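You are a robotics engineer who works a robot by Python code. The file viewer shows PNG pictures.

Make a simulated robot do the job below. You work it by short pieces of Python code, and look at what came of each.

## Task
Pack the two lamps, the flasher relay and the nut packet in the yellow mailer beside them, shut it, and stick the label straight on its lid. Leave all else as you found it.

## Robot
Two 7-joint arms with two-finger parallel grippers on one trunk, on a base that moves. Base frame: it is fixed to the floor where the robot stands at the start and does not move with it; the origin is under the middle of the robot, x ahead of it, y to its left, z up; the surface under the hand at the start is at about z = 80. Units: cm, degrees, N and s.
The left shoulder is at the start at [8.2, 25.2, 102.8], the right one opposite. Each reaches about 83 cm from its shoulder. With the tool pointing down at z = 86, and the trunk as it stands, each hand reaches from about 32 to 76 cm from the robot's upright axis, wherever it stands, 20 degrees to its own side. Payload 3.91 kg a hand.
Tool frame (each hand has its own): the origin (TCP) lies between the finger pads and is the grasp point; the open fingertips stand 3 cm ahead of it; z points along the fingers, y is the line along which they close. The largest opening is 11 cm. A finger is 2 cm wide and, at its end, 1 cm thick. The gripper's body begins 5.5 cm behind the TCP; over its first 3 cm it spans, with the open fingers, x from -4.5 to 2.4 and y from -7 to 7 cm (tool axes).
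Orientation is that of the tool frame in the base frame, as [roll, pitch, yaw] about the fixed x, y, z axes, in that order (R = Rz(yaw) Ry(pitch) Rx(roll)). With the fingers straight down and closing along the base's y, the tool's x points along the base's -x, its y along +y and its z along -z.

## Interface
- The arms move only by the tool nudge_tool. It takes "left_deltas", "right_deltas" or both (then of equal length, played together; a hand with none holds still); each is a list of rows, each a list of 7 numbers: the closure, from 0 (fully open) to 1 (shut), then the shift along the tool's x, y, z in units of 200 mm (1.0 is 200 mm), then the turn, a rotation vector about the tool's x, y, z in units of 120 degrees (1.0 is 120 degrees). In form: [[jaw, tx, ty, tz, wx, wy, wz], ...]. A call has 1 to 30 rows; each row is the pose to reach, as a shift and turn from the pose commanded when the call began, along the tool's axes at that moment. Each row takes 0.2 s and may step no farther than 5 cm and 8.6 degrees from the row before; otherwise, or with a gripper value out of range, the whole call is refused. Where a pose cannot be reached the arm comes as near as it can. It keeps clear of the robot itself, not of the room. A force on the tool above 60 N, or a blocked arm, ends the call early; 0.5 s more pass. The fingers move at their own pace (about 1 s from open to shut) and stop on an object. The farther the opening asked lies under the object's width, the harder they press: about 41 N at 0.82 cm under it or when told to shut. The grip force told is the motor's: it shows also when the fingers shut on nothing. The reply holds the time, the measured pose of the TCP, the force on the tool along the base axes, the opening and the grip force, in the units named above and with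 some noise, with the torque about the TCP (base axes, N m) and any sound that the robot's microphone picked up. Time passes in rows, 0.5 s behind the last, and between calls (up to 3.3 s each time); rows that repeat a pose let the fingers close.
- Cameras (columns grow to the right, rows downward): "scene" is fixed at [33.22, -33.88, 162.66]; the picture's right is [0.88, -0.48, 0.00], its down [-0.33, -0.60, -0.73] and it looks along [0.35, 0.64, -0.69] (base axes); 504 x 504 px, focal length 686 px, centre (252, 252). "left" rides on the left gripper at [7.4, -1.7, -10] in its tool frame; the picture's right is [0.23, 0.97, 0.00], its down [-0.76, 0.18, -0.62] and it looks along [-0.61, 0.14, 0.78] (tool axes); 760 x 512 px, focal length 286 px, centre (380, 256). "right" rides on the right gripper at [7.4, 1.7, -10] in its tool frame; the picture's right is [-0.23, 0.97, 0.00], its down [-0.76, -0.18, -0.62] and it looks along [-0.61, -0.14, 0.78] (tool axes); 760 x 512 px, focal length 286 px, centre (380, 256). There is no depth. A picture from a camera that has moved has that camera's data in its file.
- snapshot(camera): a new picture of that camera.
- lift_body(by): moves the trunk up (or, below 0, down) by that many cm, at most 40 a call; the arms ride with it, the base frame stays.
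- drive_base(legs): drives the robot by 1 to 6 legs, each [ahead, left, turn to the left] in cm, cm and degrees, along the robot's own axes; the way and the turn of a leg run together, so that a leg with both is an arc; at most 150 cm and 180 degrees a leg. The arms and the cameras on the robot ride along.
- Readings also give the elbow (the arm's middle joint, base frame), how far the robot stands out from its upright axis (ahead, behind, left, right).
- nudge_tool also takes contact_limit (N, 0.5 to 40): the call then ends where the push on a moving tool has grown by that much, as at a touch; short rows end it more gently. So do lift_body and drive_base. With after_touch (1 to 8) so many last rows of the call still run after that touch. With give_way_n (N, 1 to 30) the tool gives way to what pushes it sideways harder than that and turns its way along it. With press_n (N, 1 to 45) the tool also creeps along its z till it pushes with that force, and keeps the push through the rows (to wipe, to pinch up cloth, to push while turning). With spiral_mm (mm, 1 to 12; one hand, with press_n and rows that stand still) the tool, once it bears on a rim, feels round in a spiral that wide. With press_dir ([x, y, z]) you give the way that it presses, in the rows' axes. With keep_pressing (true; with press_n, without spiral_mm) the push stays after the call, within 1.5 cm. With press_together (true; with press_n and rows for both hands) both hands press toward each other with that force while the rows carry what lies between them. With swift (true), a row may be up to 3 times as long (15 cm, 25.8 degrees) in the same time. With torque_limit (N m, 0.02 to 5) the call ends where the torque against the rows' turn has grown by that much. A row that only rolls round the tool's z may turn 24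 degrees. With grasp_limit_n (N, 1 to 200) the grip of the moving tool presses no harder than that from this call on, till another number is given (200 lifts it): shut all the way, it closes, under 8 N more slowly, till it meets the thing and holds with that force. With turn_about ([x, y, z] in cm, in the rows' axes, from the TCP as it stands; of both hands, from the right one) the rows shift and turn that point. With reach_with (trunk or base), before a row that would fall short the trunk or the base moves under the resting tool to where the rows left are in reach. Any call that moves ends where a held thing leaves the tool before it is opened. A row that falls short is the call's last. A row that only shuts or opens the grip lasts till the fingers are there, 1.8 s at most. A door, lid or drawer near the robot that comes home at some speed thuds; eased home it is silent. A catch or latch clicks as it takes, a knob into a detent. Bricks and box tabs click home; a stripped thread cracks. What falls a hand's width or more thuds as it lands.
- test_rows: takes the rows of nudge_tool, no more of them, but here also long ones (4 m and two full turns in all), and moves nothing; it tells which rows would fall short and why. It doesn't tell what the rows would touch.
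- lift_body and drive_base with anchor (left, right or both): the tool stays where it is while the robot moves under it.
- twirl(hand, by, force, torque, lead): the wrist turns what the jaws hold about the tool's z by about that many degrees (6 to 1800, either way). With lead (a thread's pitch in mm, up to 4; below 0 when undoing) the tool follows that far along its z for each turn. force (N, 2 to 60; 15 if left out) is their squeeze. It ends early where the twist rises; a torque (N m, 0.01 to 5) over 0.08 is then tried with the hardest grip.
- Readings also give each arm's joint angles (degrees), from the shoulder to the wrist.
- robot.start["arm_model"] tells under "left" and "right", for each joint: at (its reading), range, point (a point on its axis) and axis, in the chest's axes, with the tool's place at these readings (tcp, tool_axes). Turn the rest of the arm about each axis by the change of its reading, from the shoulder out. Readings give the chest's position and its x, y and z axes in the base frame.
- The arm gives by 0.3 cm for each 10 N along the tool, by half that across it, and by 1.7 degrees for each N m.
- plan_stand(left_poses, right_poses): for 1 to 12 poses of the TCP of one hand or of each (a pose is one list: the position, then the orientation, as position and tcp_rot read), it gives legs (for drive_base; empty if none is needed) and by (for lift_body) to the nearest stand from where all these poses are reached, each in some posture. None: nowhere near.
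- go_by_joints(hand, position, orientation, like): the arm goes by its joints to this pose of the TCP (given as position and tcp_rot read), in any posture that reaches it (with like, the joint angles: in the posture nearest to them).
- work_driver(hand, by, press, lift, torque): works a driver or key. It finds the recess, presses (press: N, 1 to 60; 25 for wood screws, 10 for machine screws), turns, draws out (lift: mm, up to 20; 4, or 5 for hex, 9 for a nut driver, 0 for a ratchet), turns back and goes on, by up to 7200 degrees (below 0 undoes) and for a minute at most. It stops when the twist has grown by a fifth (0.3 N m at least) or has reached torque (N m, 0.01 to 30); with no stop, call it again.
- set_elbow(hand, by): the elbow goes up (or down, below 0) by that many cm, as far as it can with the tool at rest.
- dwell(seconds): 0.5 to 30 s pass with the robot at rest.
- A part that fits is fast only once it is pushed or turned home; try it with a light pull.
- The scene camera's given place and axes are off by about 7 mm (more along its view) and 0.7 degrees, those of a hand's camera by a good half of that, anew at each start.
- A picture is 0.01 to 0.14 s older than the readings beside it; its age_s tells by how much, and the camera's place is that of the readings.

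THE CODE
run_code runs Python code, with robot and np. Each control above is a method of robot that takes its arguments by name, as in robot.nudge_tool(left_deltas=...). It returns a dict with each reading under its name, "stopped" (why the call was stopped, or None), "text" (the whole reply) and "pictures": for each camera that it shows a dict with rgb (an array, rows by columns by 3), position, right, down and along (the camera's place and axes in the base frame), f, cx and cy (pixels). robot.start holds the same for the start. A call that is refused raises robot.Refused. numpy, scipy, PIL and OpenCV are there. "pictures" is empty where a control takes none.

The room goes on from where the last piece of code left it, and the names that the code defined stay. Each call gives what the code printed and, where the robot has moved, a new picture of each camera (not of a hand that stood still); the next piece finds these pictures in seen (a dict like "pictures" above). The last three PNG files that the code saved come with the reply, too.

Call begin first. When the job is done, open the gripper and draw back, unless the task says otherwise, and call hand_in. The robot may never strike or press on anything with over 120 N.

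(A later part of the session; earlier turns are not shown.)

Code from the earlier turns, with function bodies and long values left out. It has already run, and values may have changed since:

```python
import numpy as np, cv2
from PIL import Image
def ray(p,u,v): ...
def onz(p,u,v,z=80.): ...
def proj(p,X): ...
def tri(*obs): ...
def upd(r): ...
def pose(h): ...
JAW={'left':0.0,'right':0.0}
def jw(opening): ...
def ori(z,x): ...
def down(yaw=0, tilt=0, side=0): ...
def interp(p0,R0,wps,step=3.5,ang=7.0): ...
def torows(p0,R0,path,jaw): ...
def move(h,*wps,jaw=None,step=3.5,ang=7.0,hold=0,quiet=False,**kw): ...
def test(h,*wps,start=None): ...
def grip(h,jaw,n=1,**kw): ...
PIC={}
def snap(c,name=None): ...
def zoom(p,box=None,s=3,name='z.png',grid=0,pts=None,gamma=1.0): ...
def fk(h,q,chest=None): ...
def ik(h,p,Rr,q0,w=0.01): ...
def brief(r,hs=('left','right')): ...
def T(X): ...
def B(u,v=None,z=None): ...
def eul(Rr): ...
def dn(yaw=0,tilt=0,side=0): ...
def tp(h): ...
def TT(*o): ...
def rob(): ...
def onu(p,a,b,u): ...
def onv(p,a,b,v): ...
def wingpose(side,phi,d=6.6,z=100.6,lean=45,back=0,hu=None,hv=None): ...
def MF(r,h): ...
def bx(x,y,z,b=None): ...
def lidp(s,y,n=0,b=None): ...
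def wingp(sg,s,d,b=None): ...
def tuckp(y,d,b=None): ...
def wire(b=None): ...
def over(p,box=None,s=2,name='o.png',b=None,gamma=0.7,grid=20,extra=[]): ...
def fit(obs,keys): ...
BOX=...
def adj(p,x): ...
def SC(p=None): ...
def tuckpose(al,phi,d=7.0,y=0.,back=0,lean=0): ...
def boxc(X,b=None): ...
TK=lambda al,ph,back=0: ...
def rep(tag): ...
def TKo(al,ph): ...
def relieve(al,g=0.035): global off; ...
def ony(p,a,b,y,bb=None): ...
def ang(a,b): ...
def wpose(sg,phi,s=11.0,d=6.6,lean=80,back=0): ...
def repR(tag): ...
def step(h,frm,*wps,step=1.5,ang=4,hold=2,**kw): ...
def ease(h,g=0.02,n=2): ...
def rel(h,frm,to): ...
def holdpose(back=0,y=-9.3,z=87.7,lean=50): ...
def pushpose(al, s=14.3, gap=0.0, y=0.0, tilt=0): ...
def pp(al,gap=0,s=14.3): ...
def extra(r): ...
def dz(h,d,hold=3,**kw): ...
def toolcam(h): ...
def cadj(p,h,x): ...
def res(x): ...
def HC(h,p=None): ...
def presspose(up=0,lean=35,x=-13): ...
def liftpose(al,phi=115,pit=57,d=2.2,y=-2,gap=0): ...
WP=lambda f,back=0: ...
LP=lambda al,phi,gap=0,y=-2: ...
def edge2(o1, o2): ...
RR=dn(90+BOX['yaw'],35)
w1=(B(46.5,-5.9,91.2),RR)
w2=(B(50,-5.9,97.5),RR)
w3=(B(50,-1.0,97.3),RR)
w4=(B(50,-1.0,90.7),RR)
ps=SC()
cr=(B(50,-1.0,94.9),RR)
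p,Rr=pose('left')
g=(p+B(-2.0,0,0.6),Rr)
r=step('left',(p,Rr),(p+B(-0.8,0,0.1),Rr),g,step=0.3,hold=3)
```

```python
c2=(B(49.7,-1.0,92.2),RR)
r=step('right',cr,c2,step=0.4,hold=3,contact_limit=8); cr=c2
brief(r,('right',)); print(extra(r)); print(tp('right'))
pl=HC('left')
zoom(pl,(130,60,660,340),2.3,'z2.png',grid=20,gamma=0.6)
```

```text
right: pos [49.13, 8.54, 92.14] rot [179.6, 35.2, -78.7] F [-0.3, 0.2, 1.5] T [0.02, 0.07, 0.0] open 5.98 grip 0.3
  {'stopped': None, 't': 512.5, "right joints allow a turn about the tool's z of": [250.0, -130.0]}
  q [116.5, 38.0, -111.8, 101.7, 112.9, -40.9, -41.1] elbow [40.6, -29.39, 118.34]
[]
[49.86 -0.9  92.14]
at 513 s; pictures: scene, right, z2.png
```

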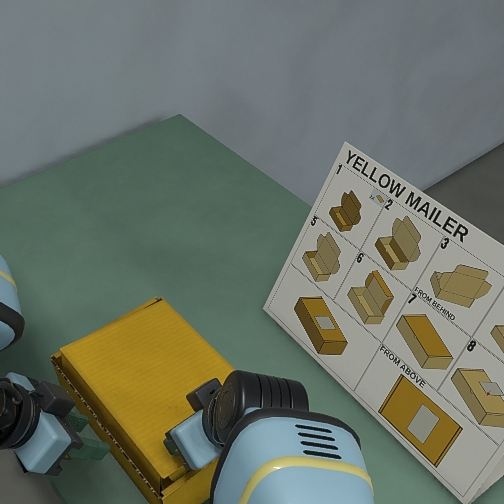

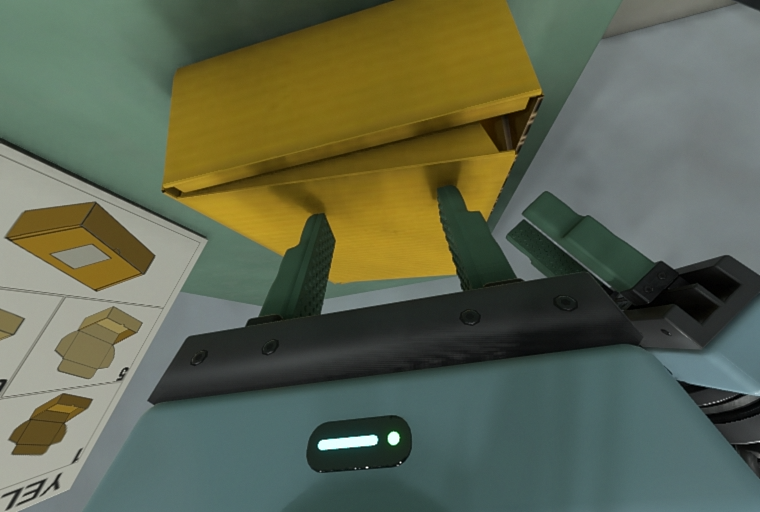

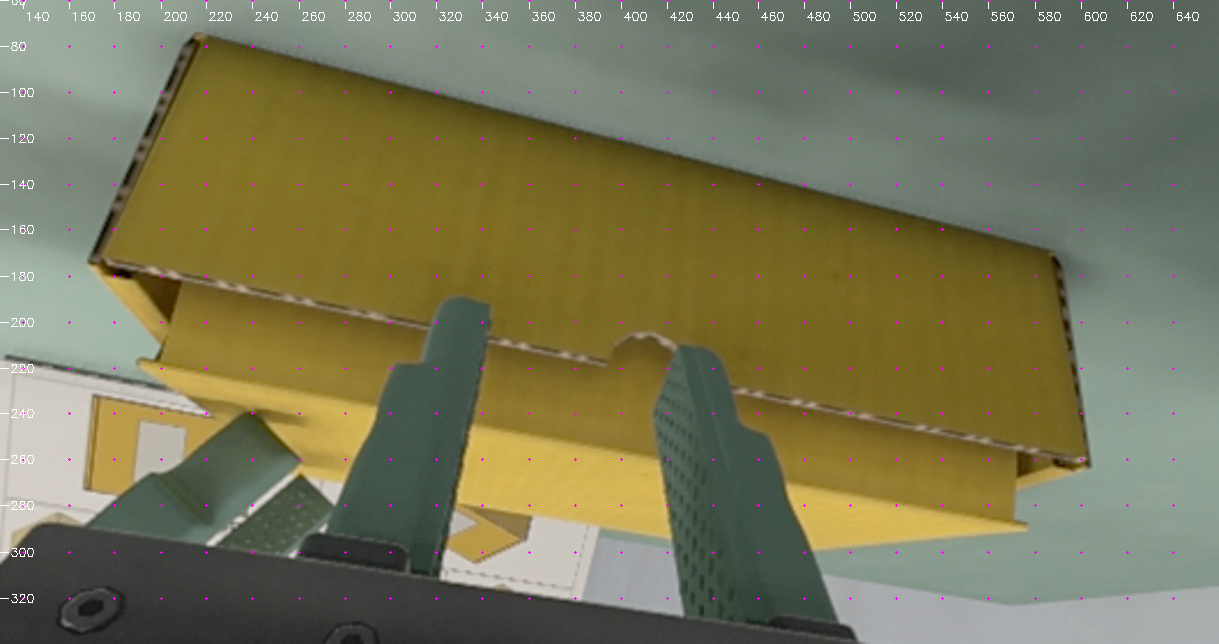

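```python
p,Rr=pose('left')
RV=dn(BOX['yaw'])
w1=(p+B(0,1,6),Rr); w2=(B(44.8,11.5,96.5),RV); w3=(B(44.8,11.5,93.0),RV)
test('left',w1,w2,w3,(B(44.8,11.5,90),RV))
r=move('left',w1,w2,w3,step=2,ang=5,hold=2)
r=step('left',w3,(B(44.8,11.5,89.9),RV),step=0.25,hold=3,contact_limit=14)
brief(r,('left','right')); print(extra(r)); print(tp('left'))
pr=HC('right')
zoom(pr,(140,0,580,300),2.5,'z2.png',grid=20,gamma=0.6)
```

```text
every row is in reach
 left: pos [41.87, 19.74, 93.13] rot [179.9, 0.0, -168.4] F [1.2, 0.0, 0.1] T [-0.02, -0.01, -0.03] open 4.01 grip 0.1
  {'stopped': None, 't': 515.8, "left joints allow a turn about the tool's z of": [250.0, -90.0]}
  q [105.6, 21.1, -91.3, 104.0, 82.7, -88.0, 83.4] elbow [29.62, 47.93, 113.55]
 left: pos [41.87, 19.61, 90.4] rot [179.9, 0.2, -168.5] F [-1.1, 1.8, 7.4] T [0.02, -0.02, 0.02] open 4.01 grip 0.0
 right: pos [49.15, 8.55, 92.26] rot [179.7, 35.1, -78.6] F [-0.1, -0.3, 0.4] T [-0.03, -0.04, 0.0] open 5.96 grip 0.0
  {'stopped': None, 't': 519.1, "left joints allow a turn about the tool's z of": [250.0, -90.0]}
  q [102.9, 20.8, -92.8, 102.9, 79.5, -86.0, 83.1] elbow [29.6, 47.79, 112.16]
  q [116.2, 37.9, -111.9, 101.5, 112.8, -40.7, -41.2] elbow [40.6, -29.39, 118.34]
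[]
[44.82 11.34 90.4 ]
at 519 s; pictures: scene, left, z2.png
```

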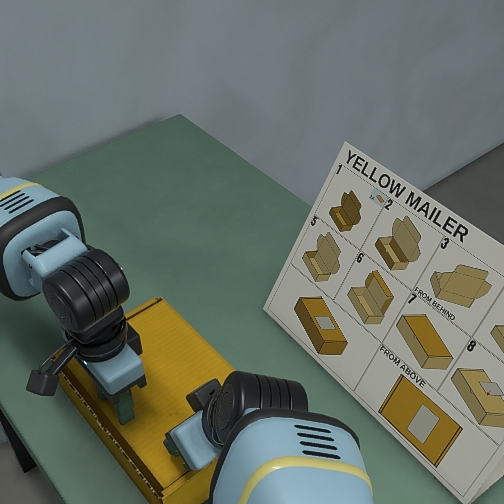

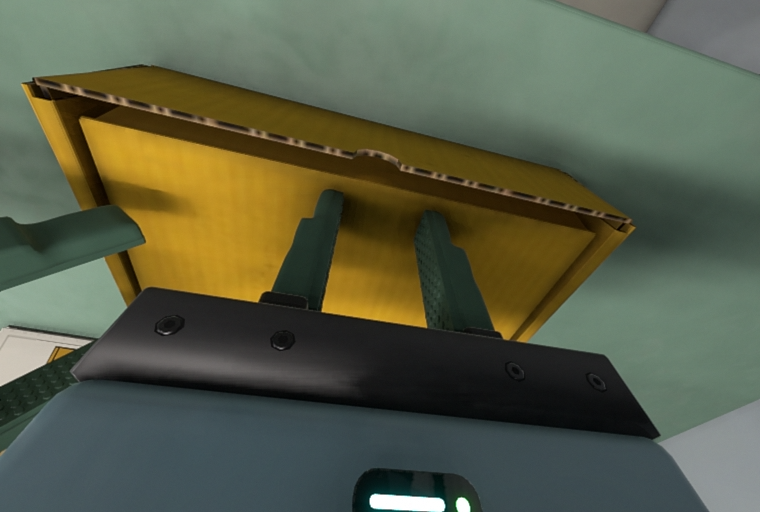

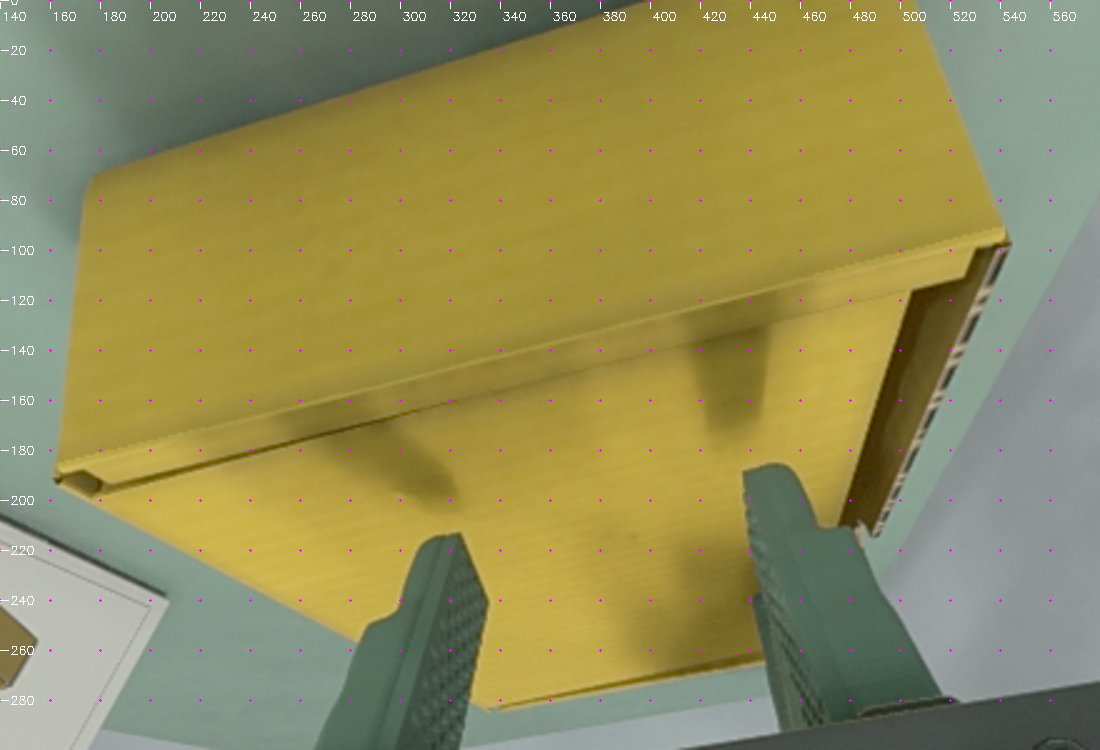

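```python
r=move('right',(B(49.7,-3,96),RR),(B(49.7,-9,97),RR),step=2,quiet=True)
c=(B(44.8,11.5,89.9),RV)
p,Rr=pose('left')
r=dz('left',[0,0,-0.35],hold=5); brief(r,('left',)); print(extra(r)); print(tp('left'))
p,Rr=pose('left')
r=step('left',(p,Rr),(p+B(0,0,1.2),Rr),(p+B(0,0,4),Rr),step=0.2,hold=4); brief(r,('left',)); print(extra(r)); print(tp('left'))
pr=HC('right')
zoom(pr,(140,60,580,360),2.5,'z2.png',grid=20,gamma=0.6)
```

```text
left: pos [41.86, 19.61, 90.38] rot [180.0, 0.5, -168.4] F [-2.1, 2.1, 13.3] T [0.06, -0.05, 0.04] open 4.01 grip 0.1
  {'stopped': None, 't': 522.2, "left joints allow a turn about the tool's z of": [250.0, -90.0]}
  q [102.8, 20.7, -92.8, 102.9, 79.3, -85.9, 83.2] elbow [29.5, 47.79, 112.15]
[]
[44.81 11.34 90.38]
 left: pos [41.87, 19.57, 93.62] rot [179.9, -0.1, -168.5] F [0.2, 0.0, -0.4] T [-0.01, 0.0, -0.02] open 4.01 grip 0.2
  {'stopped': None, 't': 527.3, "left joints allow a turn about the tool's z of": [250.0, -90.0]}
  q [105.3, 21.0, -90.1, 104.0, 82.7, -89.0, 83.5] elbow [29.52, 47.89, 113.68]
[]
[44.82 11.3  93.62]
at 527 s; pictures: scene, right, left, z2.png
```

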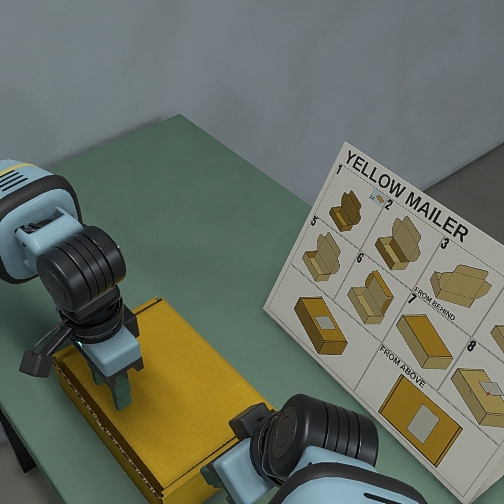

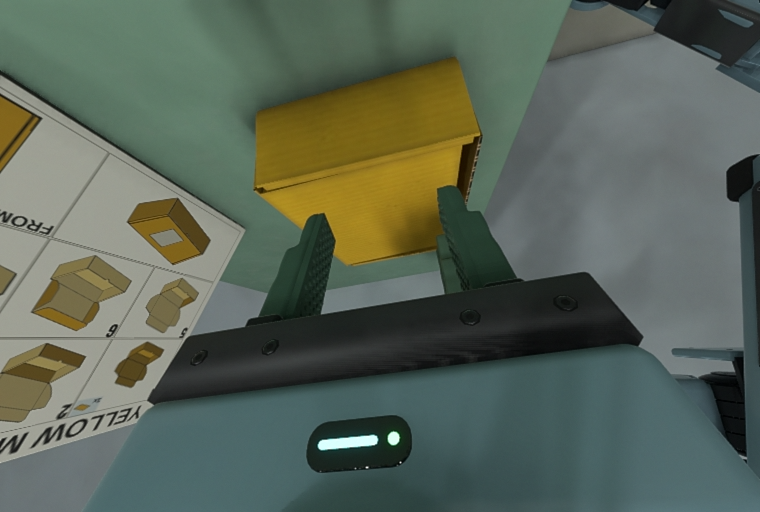

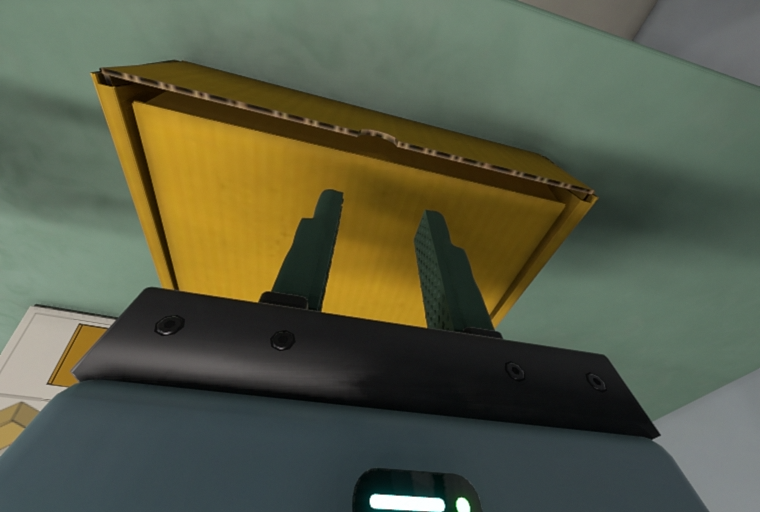

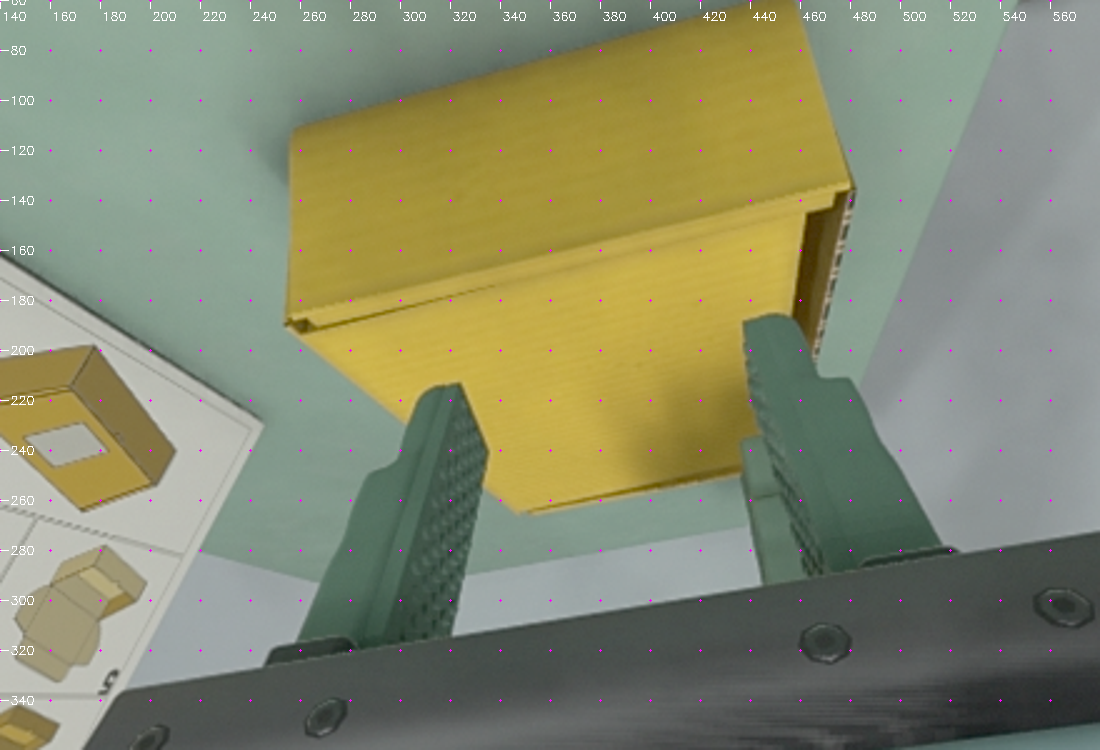

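```python
a=snap('right','c0'); al_=snap('left','c0l')
r=upd(robot.dwell(seconds=10))
b_=snap('right','c1'); bl_=snap('left','c1l')
A=np.concatenate([a['rgb'][120:230,380:500],b_['rgb'][120:230,380:500]],1)
Image.fromarray(cv2.resize(A,None,fx=5,fy=5,interpolation=cv2.INTER_CUBIC)).save('z.png')
zoom(SC(),(280,280,504,490),5,'z2.png')
print(list(PIC.keys()))
```

```text
['L1', 'R1', 'L0', 'R0', 'S0', 'R2', 'S2', 'R3', 'R4', 'R5', 'L2', 'L3', 'L4', 'L5', 'S5', 'L6', 'S6', 'L7', 'S7', 'L8', 'R6', 'L9', 'R7', 'L10', 'R8', 'L11', 'L12', 'L13', 'S13', 'L14', 'L15', 'R9', 'L16', 'L17', 'R10', 'L18', 'R11', 'L19', 'L20', 'S20', 'L21', 'L22', 'L23', 'L24', 'S24', 'L25', 'L26', 'R12', 'L27', 'R13', 'L28', 'S29', 'S30', 'L31', 'S31', 'R32', 'R33', 'L33', 'R34', 'S34', 'R35', 'S35', 'R36', 'R37', 'R38', 'R39', 'R40', 'S40', 'L40', 'L41', 'S41', 'L42', 'S42', 'R43', 'R44', 'L44', 't1s', 't1l', 'rr', 'c0', 'c0l', 'c1', 'c1l']
at 537 s; pictures: scene, z.png, z2.png
```

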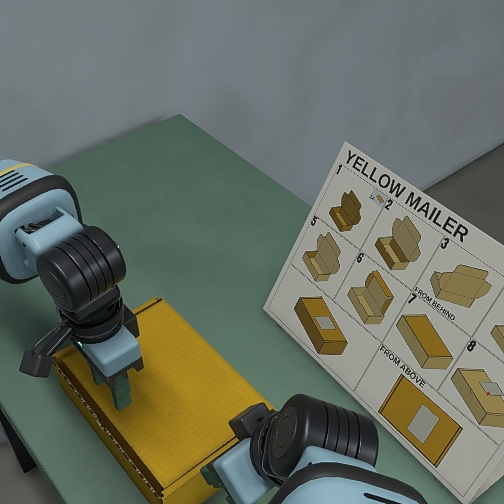

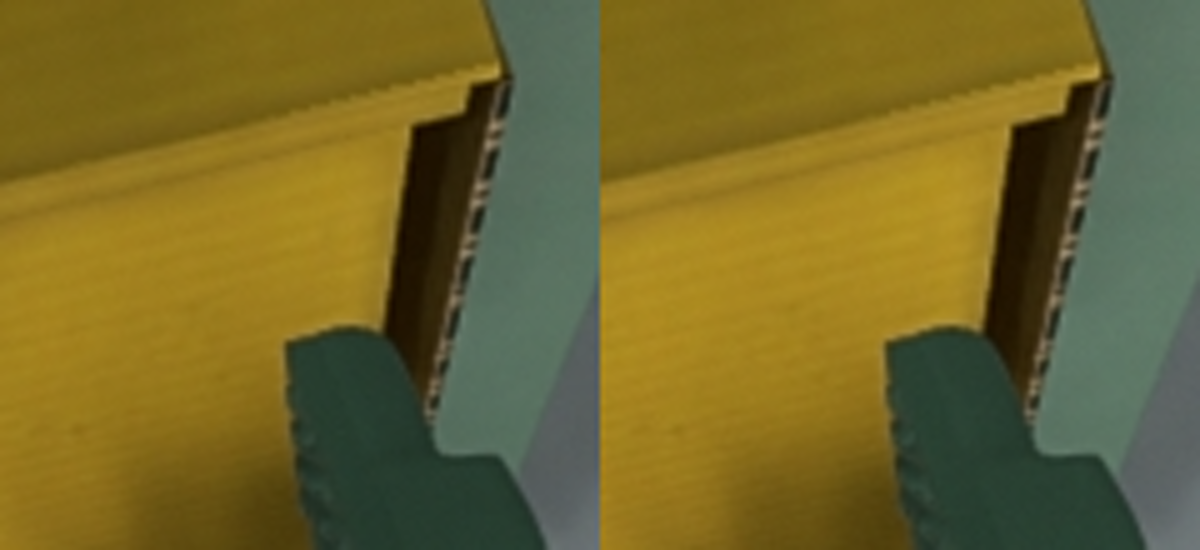

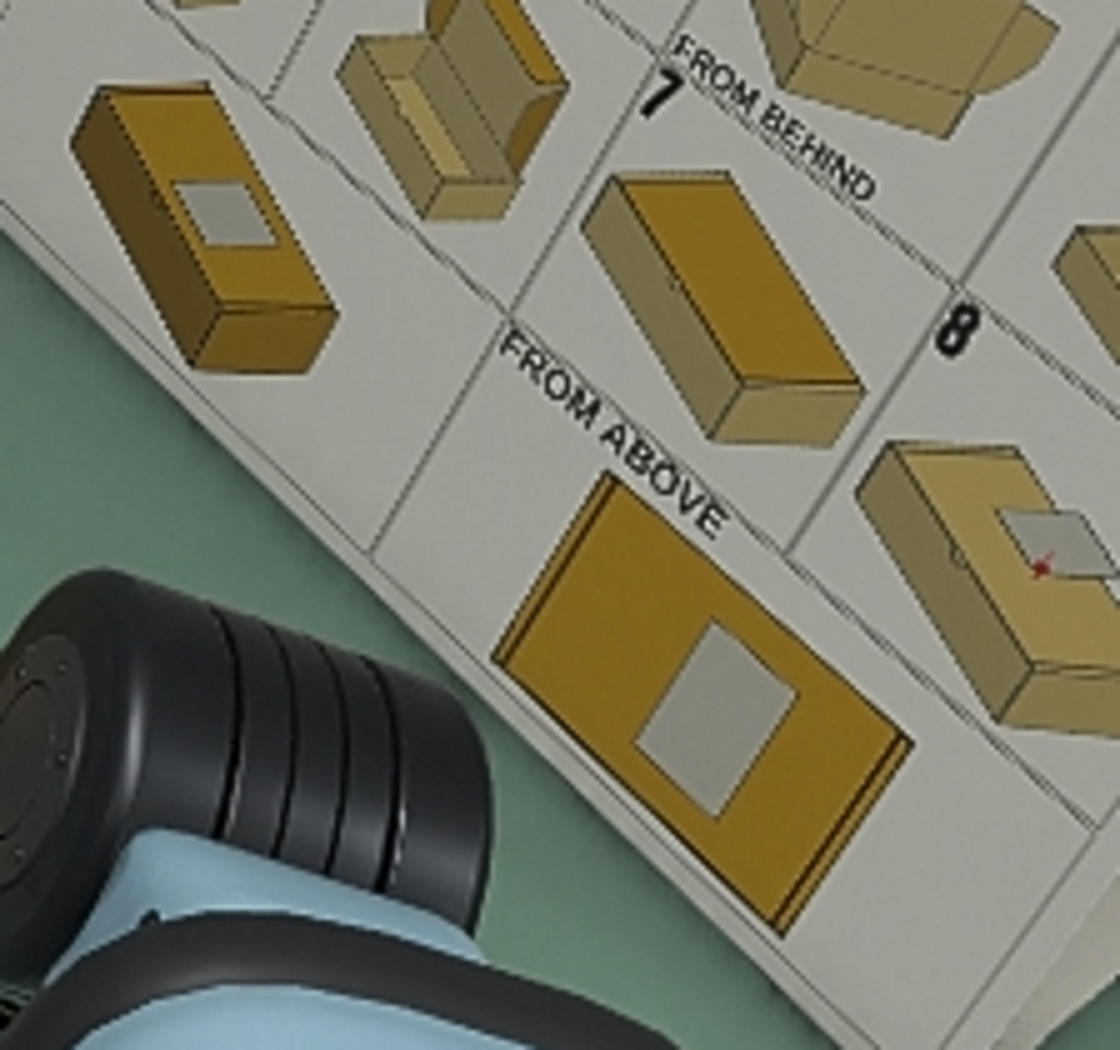

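```python
r=move('left',(B(44.8,13,100),RV),(B(50,20,108),dn(0,-10)),step=3,hold=2)
print(rob())
w=[(B(49,-14,103),RR),(B(47,-33,104),dn(45,10)),(B(45,-40,101),dn(7.5,0))]
test('right',*w)
```

```text
left: pos [45.47, 29.04, 108.13] rot [-179.6, -10.3, -169.0] F [0.8, -0.2, -0.2] T [0.0, -0.04, -0.04] open 4.01 grip 0.0
  {'stopped': None, 't': 539.2, "left joints allow a turn about the tool's z of": [230.0, -110.0]}
  q [119.4, 28.5, -84.1, 89.9, 105.5, -103.5, 63.9] elbow [27.16, 51.44, 121.61]
[0.92 6.88 0.  ]
every row is in reach
at 539 s; pictures: scene, left
```

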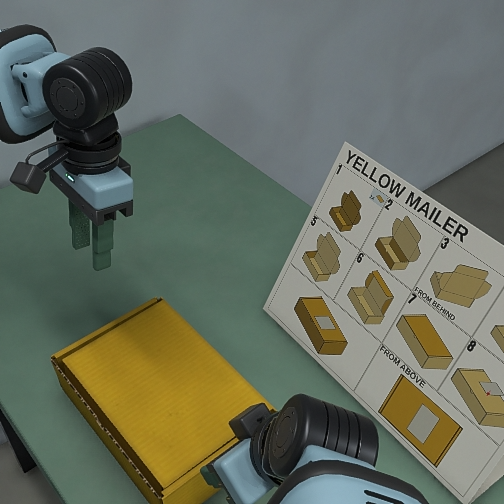

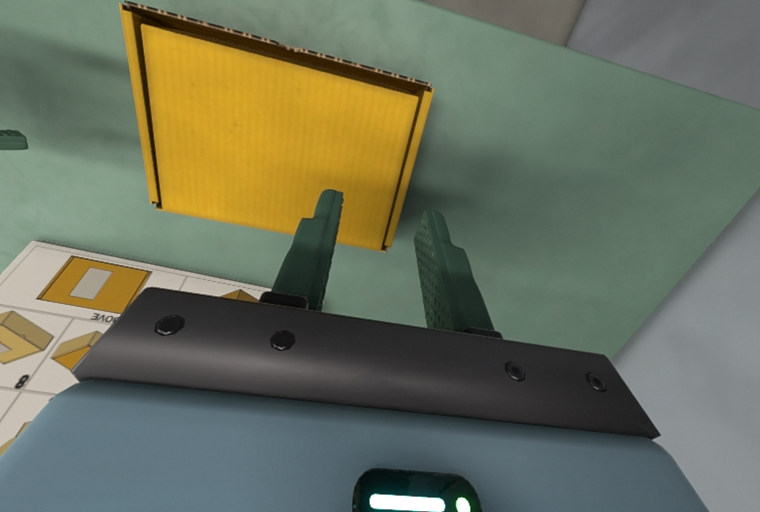

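```python
PIC['Lc']=snap('left')
r=move('right',*w,step=3,ang=6,hold=3)
print(extra(r))
pr=HC('right',snap('right','Rl1'))
LABEL=[B(39.26,-36.88,87.33),B(40.3,-44.41,87.33),B(51.61,-42.87,87.33),B(50.6,-35.4,87.33)]
zoom(pr,(200,0,560,300),3.2,'z.png',grid=20,pts=LABEL)
ps=SC(snap('scene','Sc'))
zoom(ps,(30,280,290,504),4.5,'z2.png',grid=10,gamma=0.8)
```

```text
right: pos [51.64, -30.91, 100.96] rot [-179.7, 0.3, -161.9] F [0.2, -0.4, -0.5] T [-0.03, 0.01, -0.01] open 5.96 grip 0.0
  {'stopped': None, 't': 544.4, "right joints allow a turn about the tool's z of": [150.0, -190.0]}
  q [135.8, 78.1, -114.7, 103.7, 94.1, -87.5, 17.5] elbow [24.84, -46.33, 120.84]
[]
at 544 s; pictures: scene, right, z.png, z2.png
```

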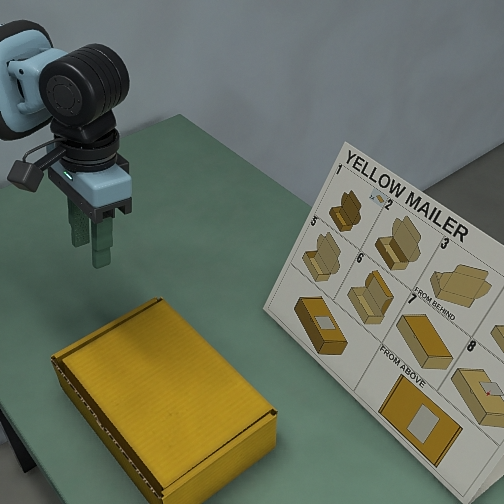

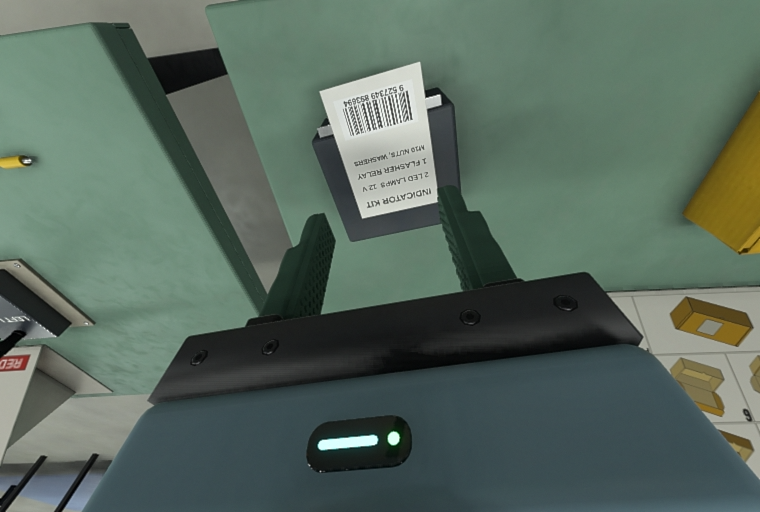

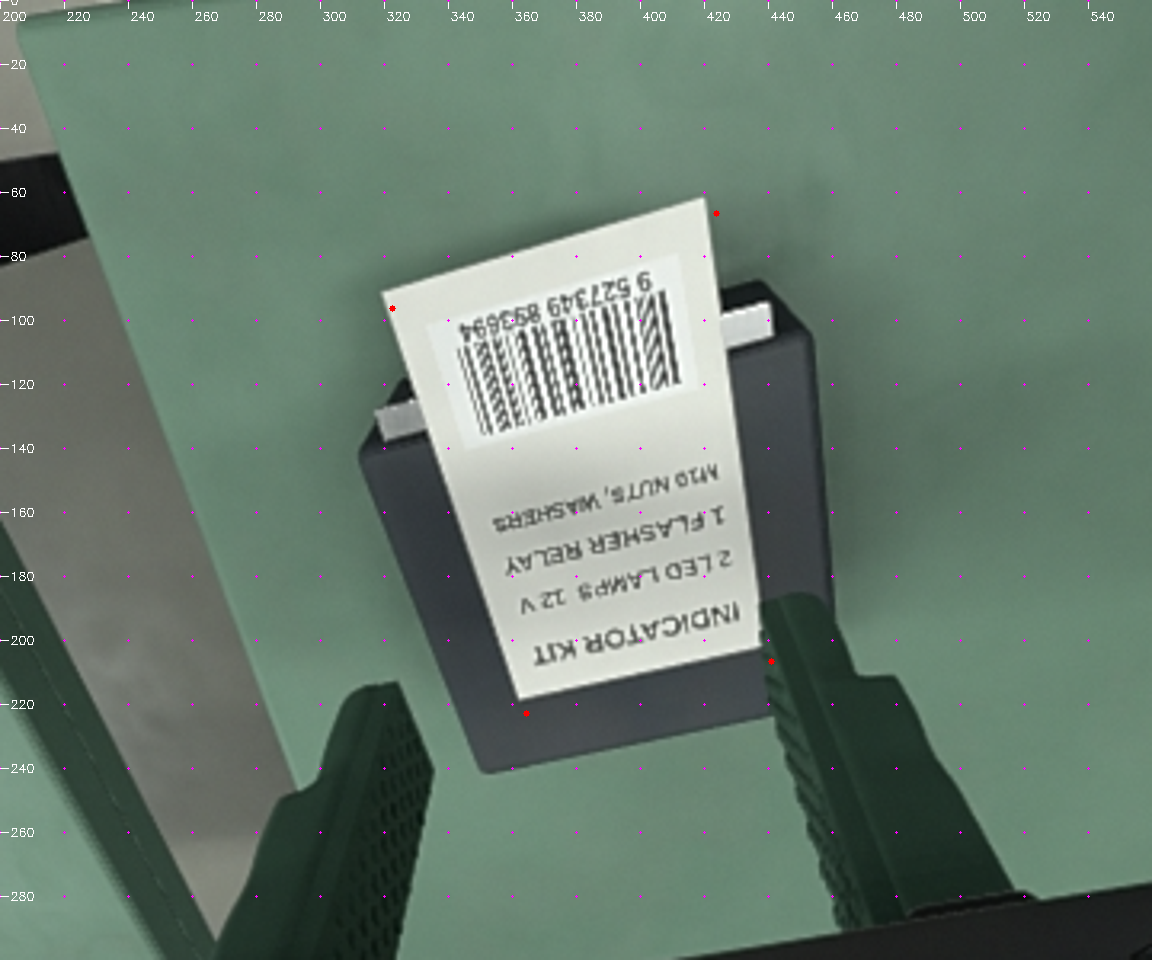

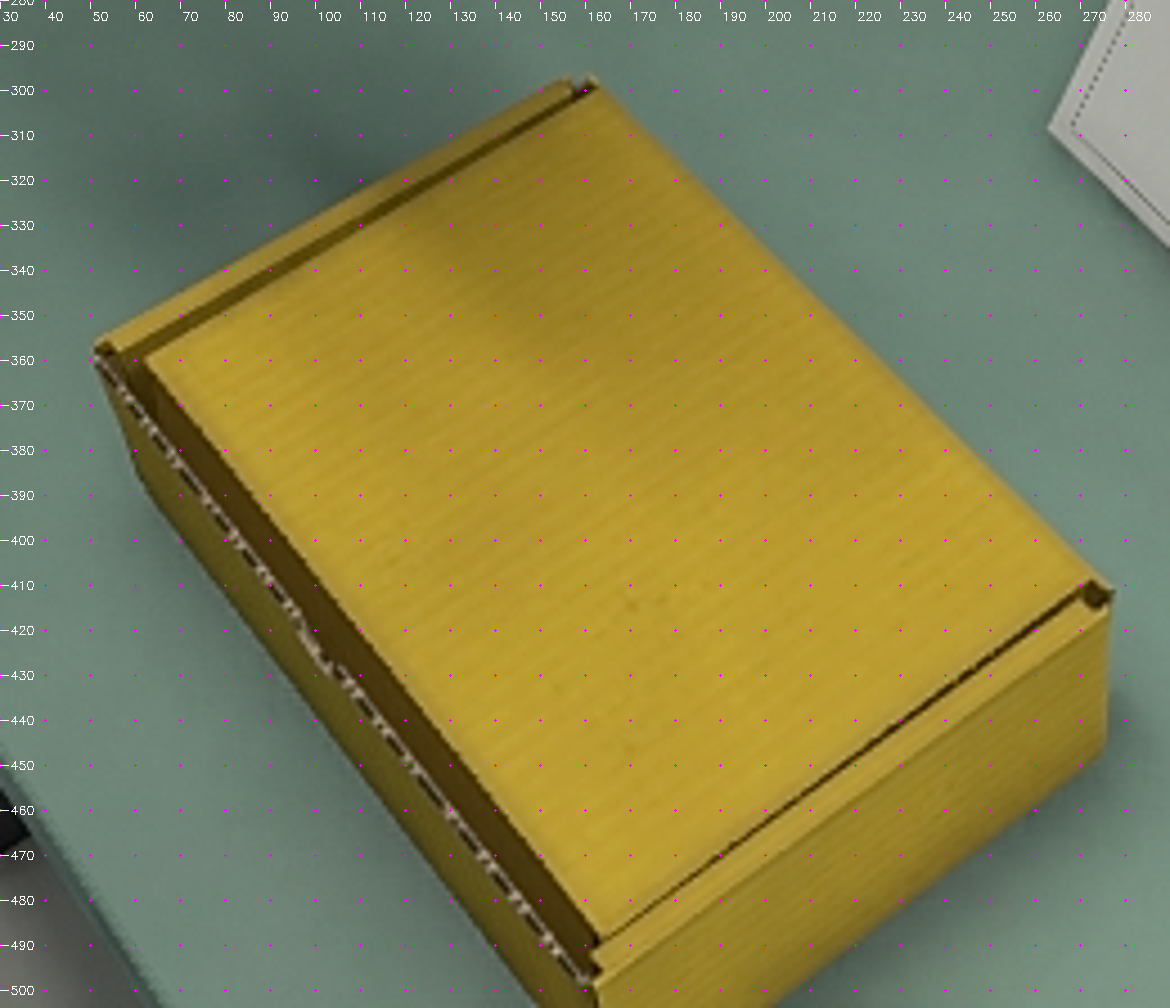

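```python
ps=SC(PIC['Sc'])
pts={'lid FL':(62,359.7),'lid FR':(163,489.3),'lid BR':(269.8,409.8),'lid BL':(162.3,299.3),'back top R':(277.3,411.5),'back top L':(161,296.7),'side R back':(276,414.5),'side R front':(163.5,498.5),'front wall R outer':(159.5,499.5),'front wall L outer':(50.8,360.5),'side L front':(51.5,356),'side L back':(155.5,297.5)}
for k,(a,b_) in pts.items(): print(k,boxc(onz(ps,a,b_,87.45)).round(2))
print('bottom back R',boxc(onz(ps,275.5,445,80.05)).round(2),' bottom front L',boxc(onz(ps,60,386.5,80.05)).round(2))
zoom(ps,(240,390,300,460),12,'z.png',grid=10,gamma=0.7)
zoom(SC(PIC['S0']),(20,180,330,504),3.5,'z2.png',grid=20,gamma=0.7)
```

```text
lid FL [-16.22  12.05  87.45]
lid FR [-16.35 -12.94  87.45]
lid BR [  0.5  -12.65  87.45]
lid BL [ 0.92 12.64 87.45]
back top R [  1.08 -13.46  87.45]
back top L [ 1.07 13.22 87.45]
side R back [  0.65 -13.7   87.45]
side R front [-16.95 -13.94  87.45]
front wall R outer [-17.38 -13.74  87.45]
front wall L outer [-17.48  12.92  87.45]
side L front [-17.03  13.57  87.45]
side L back [ 0.34 13.61 87.45]
bottom back R [  0.76 -13.65  80.05]  bottom front L [-17.12  13.98  80.05]
at 544 s; pictures: z.png, z2.png
```

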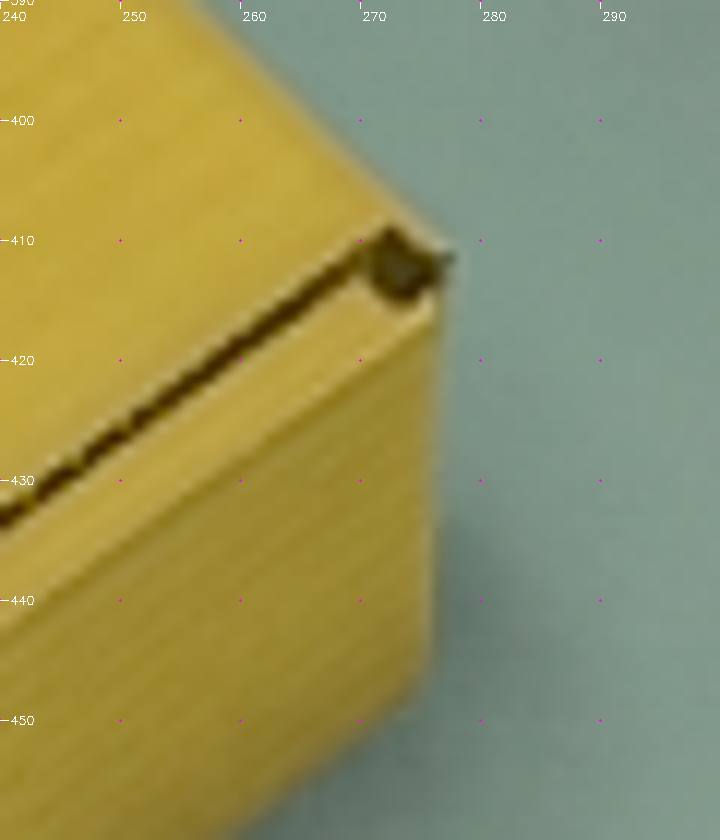

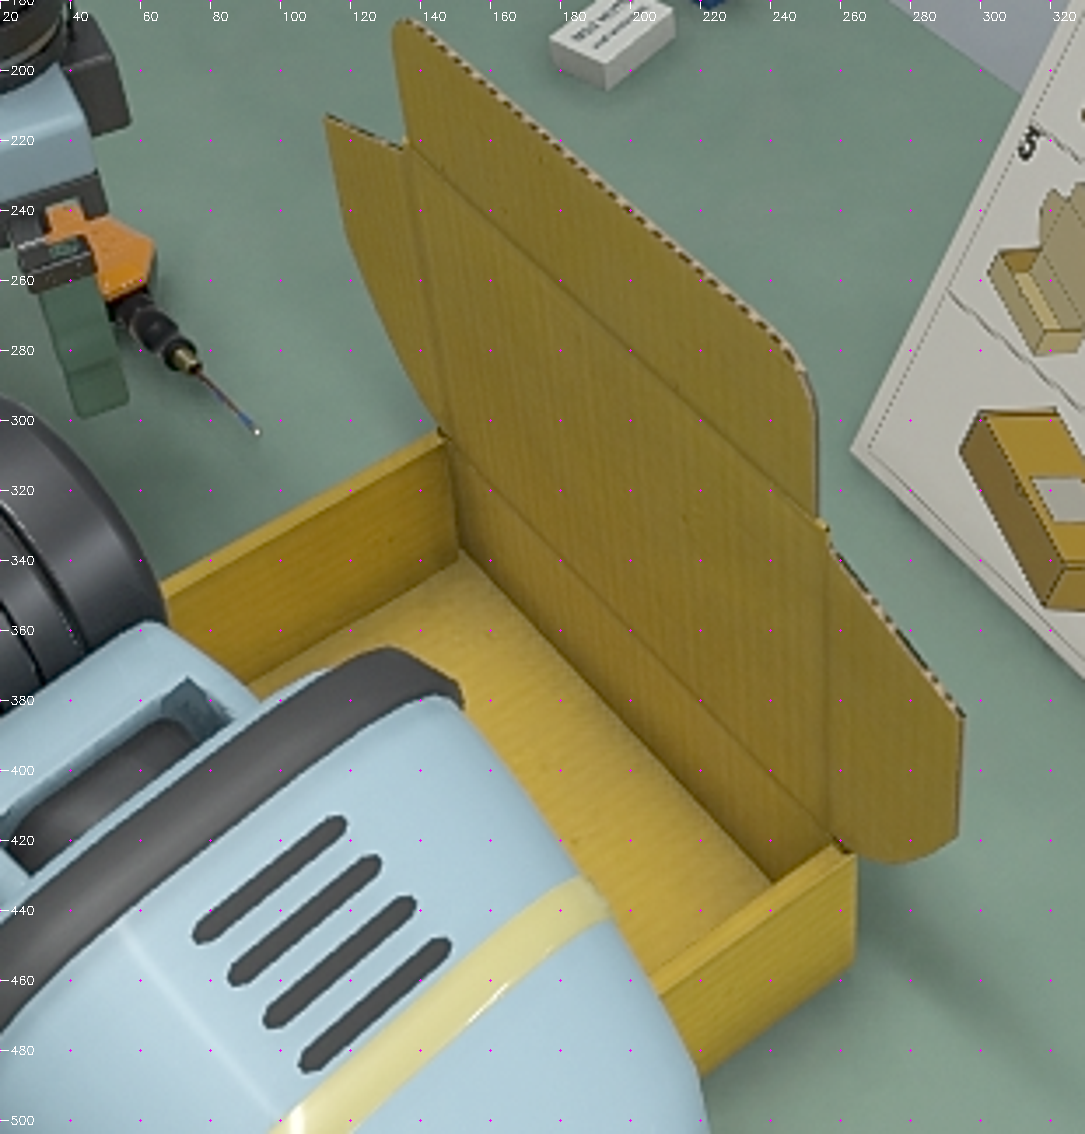

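```python
RV=dn(BOX['yaw'])
Lb=(bx(1.1+0.94+0.5,0,88.8),RV); Rf=(bx(-17.45-0.94-0.4,0,88.8),RV)
upw=lambda w,z:(w[0]+B(0,0,z),w[1])
test('left',upw(Lb,12),Lb)
test('right',(B(42,-15,101),RV),upw(Rf,8),Rf)
```

```text
every row is in reach
every row is in reach
at 544 s; pictures: scene
```

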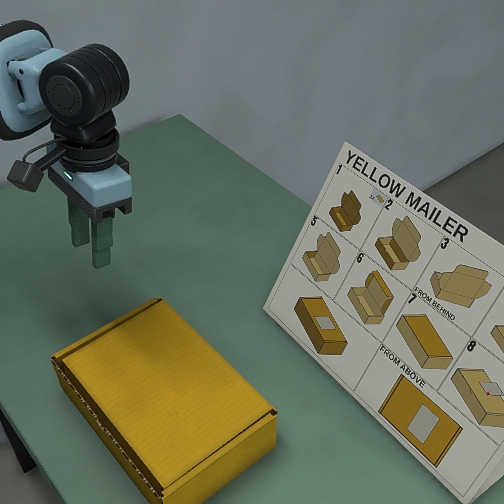

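```python
Lb=(bx(1.1+0.94+0.6,1,88.8),RV); Rf=(bx(-17.45-0.94-0.6,-1,88.8),RV)
r=move('left',upw(Lb,12),upw(Lb,4),jaw=jw(8),step=3,hold=2)
r=move('right',(B(42,-15,101),RV),upw(Rf,8),upw(Rf,4),jaw=jw(8),step=3,hold=2)
r=move('left',Lb,step=0.7,hold=2,contact_limit=4)
r=move('right',Rf,step=0.7,hold=2,contact_limit=4)
print(boxc(pose('left')[0]),boxc(pose('right')[0]))
```

```text
left: pos [58.79, 22.95, 92.69] rot [179.7, -0.3, -168.6] F [0.1, 0.2, -0.6] T [-0.02, -0.05, 0.0] open 7.99 grip 0.1
  {'stopped': None, 't': 546.9, "left joints allow a turn about the tool's z of": [220.0, -120.0]}
  q [105.8, 3.9, -91.9, 51.0, 86.9, -84.7, 47.5] elbow [32.49, 38.4, 114.72]
 right: pos [37.84, 16.93, 93.12] rot [179.7, -0.2, -168.4] F [-0.6, -0.1, -0.6] T [0.02, -0.01, -0.01] open 7.95 grip 0.0
  {'stopped': None, 't': 551.4, "right joints allow a turn about the tool's z of": [80.0, -260.0]}
  q [120.1, 7.9, -109.2, 103.5, 94.2, -70.3, 93.1] elbow [42.34, -12.27, 121.87]
 left: pos [58.76, 23.1, 88.76] rot [-179.8, 0.1, -168.5] F [0.0, -1.0, -1.1] T [0.02, 0.04, 0.03] open 7.99 grip 0.2
  {'stopped': None, 't': 553.5, "left joints allow a turn about the tool's z of": [210.0, -120.0]}
  q [103.1, 3.8, -94.3, 49.7, 86.5, -80.4, 46.8] elbow [32.4, 37.93, 112.78]
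 right: pos [37.99, 16.68, 88.8] rot [179.9, 0.2, -168.5] F [0.1, -0.1, 0.9] T [-0.01, 0.02, 0.0] open 7.95 grip 0.0
  {'stopped': None, 't': 555.8, "right joints allow a turn about the tool's z of": [80.0, -260.0]}
  q [116.4, 6.5, -113.1, 101.7, 89.8, -67.0, 93.9] elbow [42.7, -11.49, 120.27]
[ 2.56  1.02 88.75] [-19.05  -1.16  88.8 ]
at 556 s; pictures: scene, right, left
```

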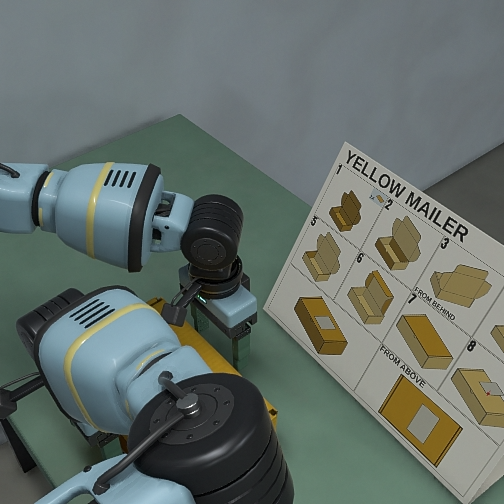

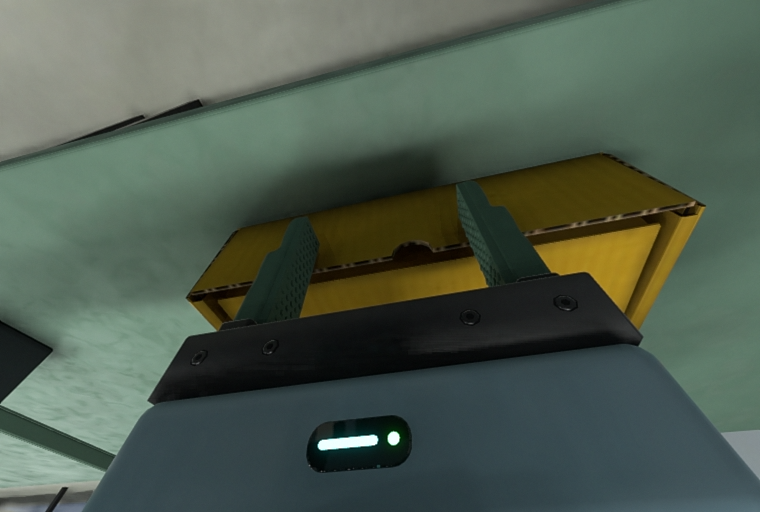

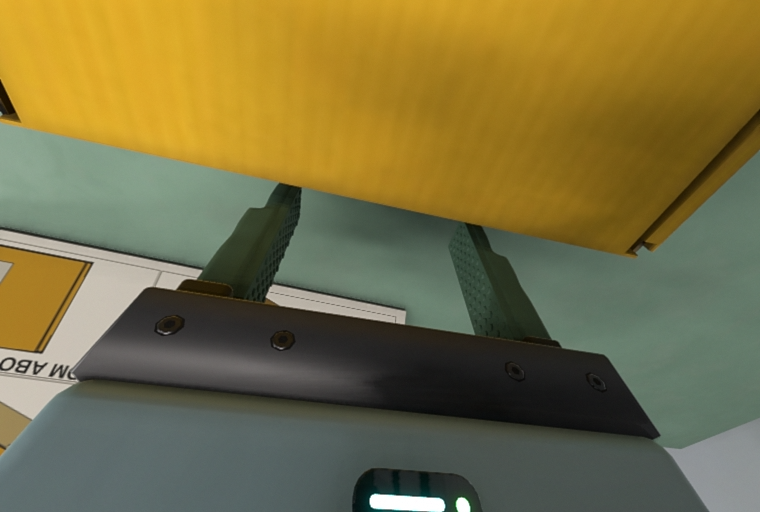

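```python
ex=bx(1,0,0)-bx(0,0,0)
cl=Lb; crr=Rf
def sq(dl,dr):
    global cl,crr
    nl=(cl[0]-ex*dl,cl[1]); nr=(crr[0]+ex*dr,crr[1])
    pl_=[(cl[0]+(nl[0]-cl[0])*f,cl[1]) for f in (0.5,1,1,1,1)]
    pr_=[(crr[0]+(nr[0]-crr[0])*f,crr[1]) for f in (0.5,1,1,1,1)]
    r=upd(robot.nudge_tool(left_deltas=torows(cl[0],cl[1],pl_,JAW['left']),right_deltas=torows(crr[0],crr[1],pr_,JAW['right'])))
    cl,crr=nl,nr
    Fl=np.array(r.get('left_mean force',r['left_contact_force']))@ex; Fr=np.array(r.get('right_mean force',r['right_contact_force']))@ex
    print('L',boxc(pose('left')[0])[0].round(2),round(Fl,1),'R',boxc(pose('right')[0])[0].round(2),round(Fr,1),extra(r),r['stopped'])
    return Fl,Fr
for d in (0.4,0.2,0.15,0.15,0.12,0.12):
    Fl,Fr=sq(d,d)
    if max(Fl,-Fr)>5.5: break
```

```text
L 2.15 -0.1 R -18.65 -1.5 [] None
L 2.11 1.7 R -18.41 -2.8 [] None
L 1.96 3.9 R -18.4 -4.0 [] None
L 1.84 4.2 R -18.36 -5.1 [] None
L 1.61 4.7 R -18.19 -5.5 [] None
L 1.57 4.5 R -18.09 -6.1 [] None
at 562 s; pictures: scene, right, left
```

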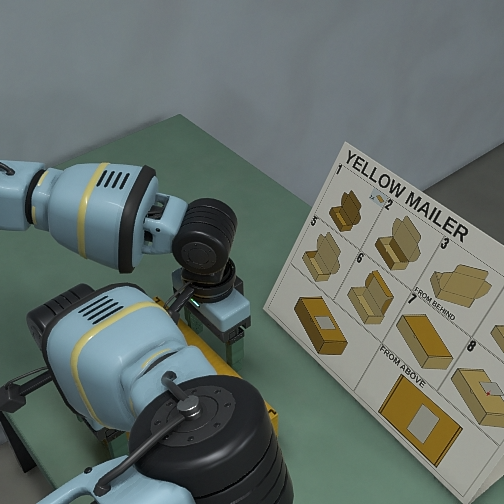

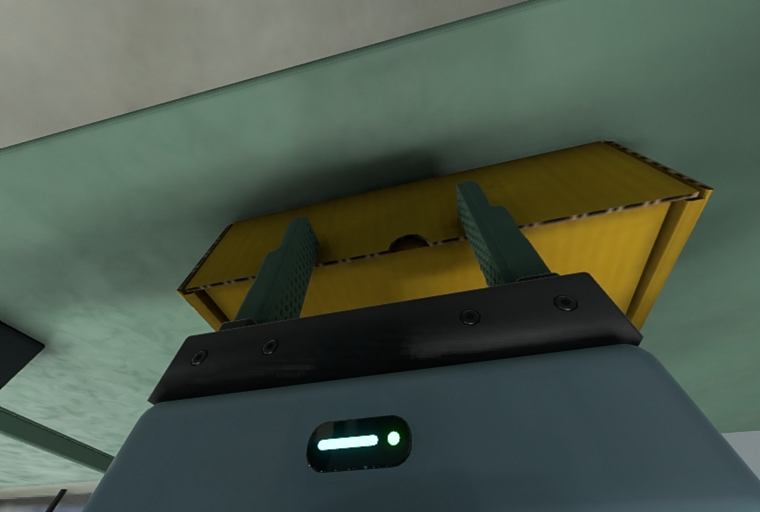

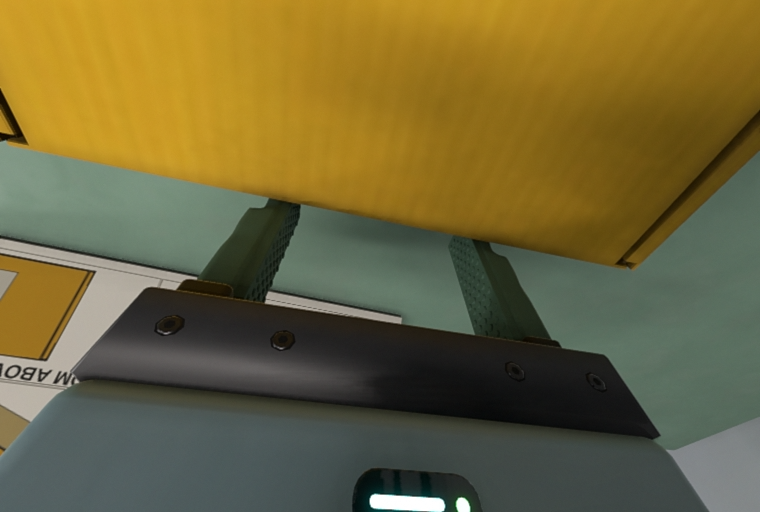

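```python
sq(-0.3,-0.3); sq(-0.8,-0.8)
r=move('left',upw(cl,4),upw(cl,12),(B(50,24,108),dn(0,-10)),step=3,hold=1)
r=move('right',upw(crr,4),upw(crr,12),(B(42,-15,103),RV),(B(40,-36,101),dn(7.5,10)),step=3,hold=2)
ps=SC(snap('scene','Sd'))
zoom(ps,(30,280,290,504),4.5,'z2.png',grid=10,gamma=0.8)
```

```text
L 1.62 -0.3 R -18.05 -0.8 [] None
L 2.63 0.1 R -19.01 -0.4 [] None
 left: pos [44.41, 33.02, 108.07] rot [179.8, -10.0, -168.6] F [-0.3, 0.4, 0.5] T [0.0, 0.0, 0.01] open 7.99 grip 0.1
  {'stopped': None, 't': 567.7, "left joints allow a turn about the tool's z of": [230.0, -110.0]}
  q [118.4, 34.1, -85.0, 92.6, 104.6, -103.5, 61.0] elbow [24.9, 54.21, 122.03]
 right: pos [45.7, -27.72, 101.2] rot [179.9, 10.2, -161.7] F [-0.5, 0.4, -0.5] T [0.02, 0.02, -0.06] open 8.0 grip 0.1
  {'stopped': None, 't': 572.8, "right joints allow a turn about the tool's z of": [140.0, -200.0]}
  q [129.2, 89.9, -104.5, 124.5, 87.1, -83.3, 27.8] elbow [19.25, -48.72, 118.72]
at 573 s; pictures: scene, right, left, z2.png
```

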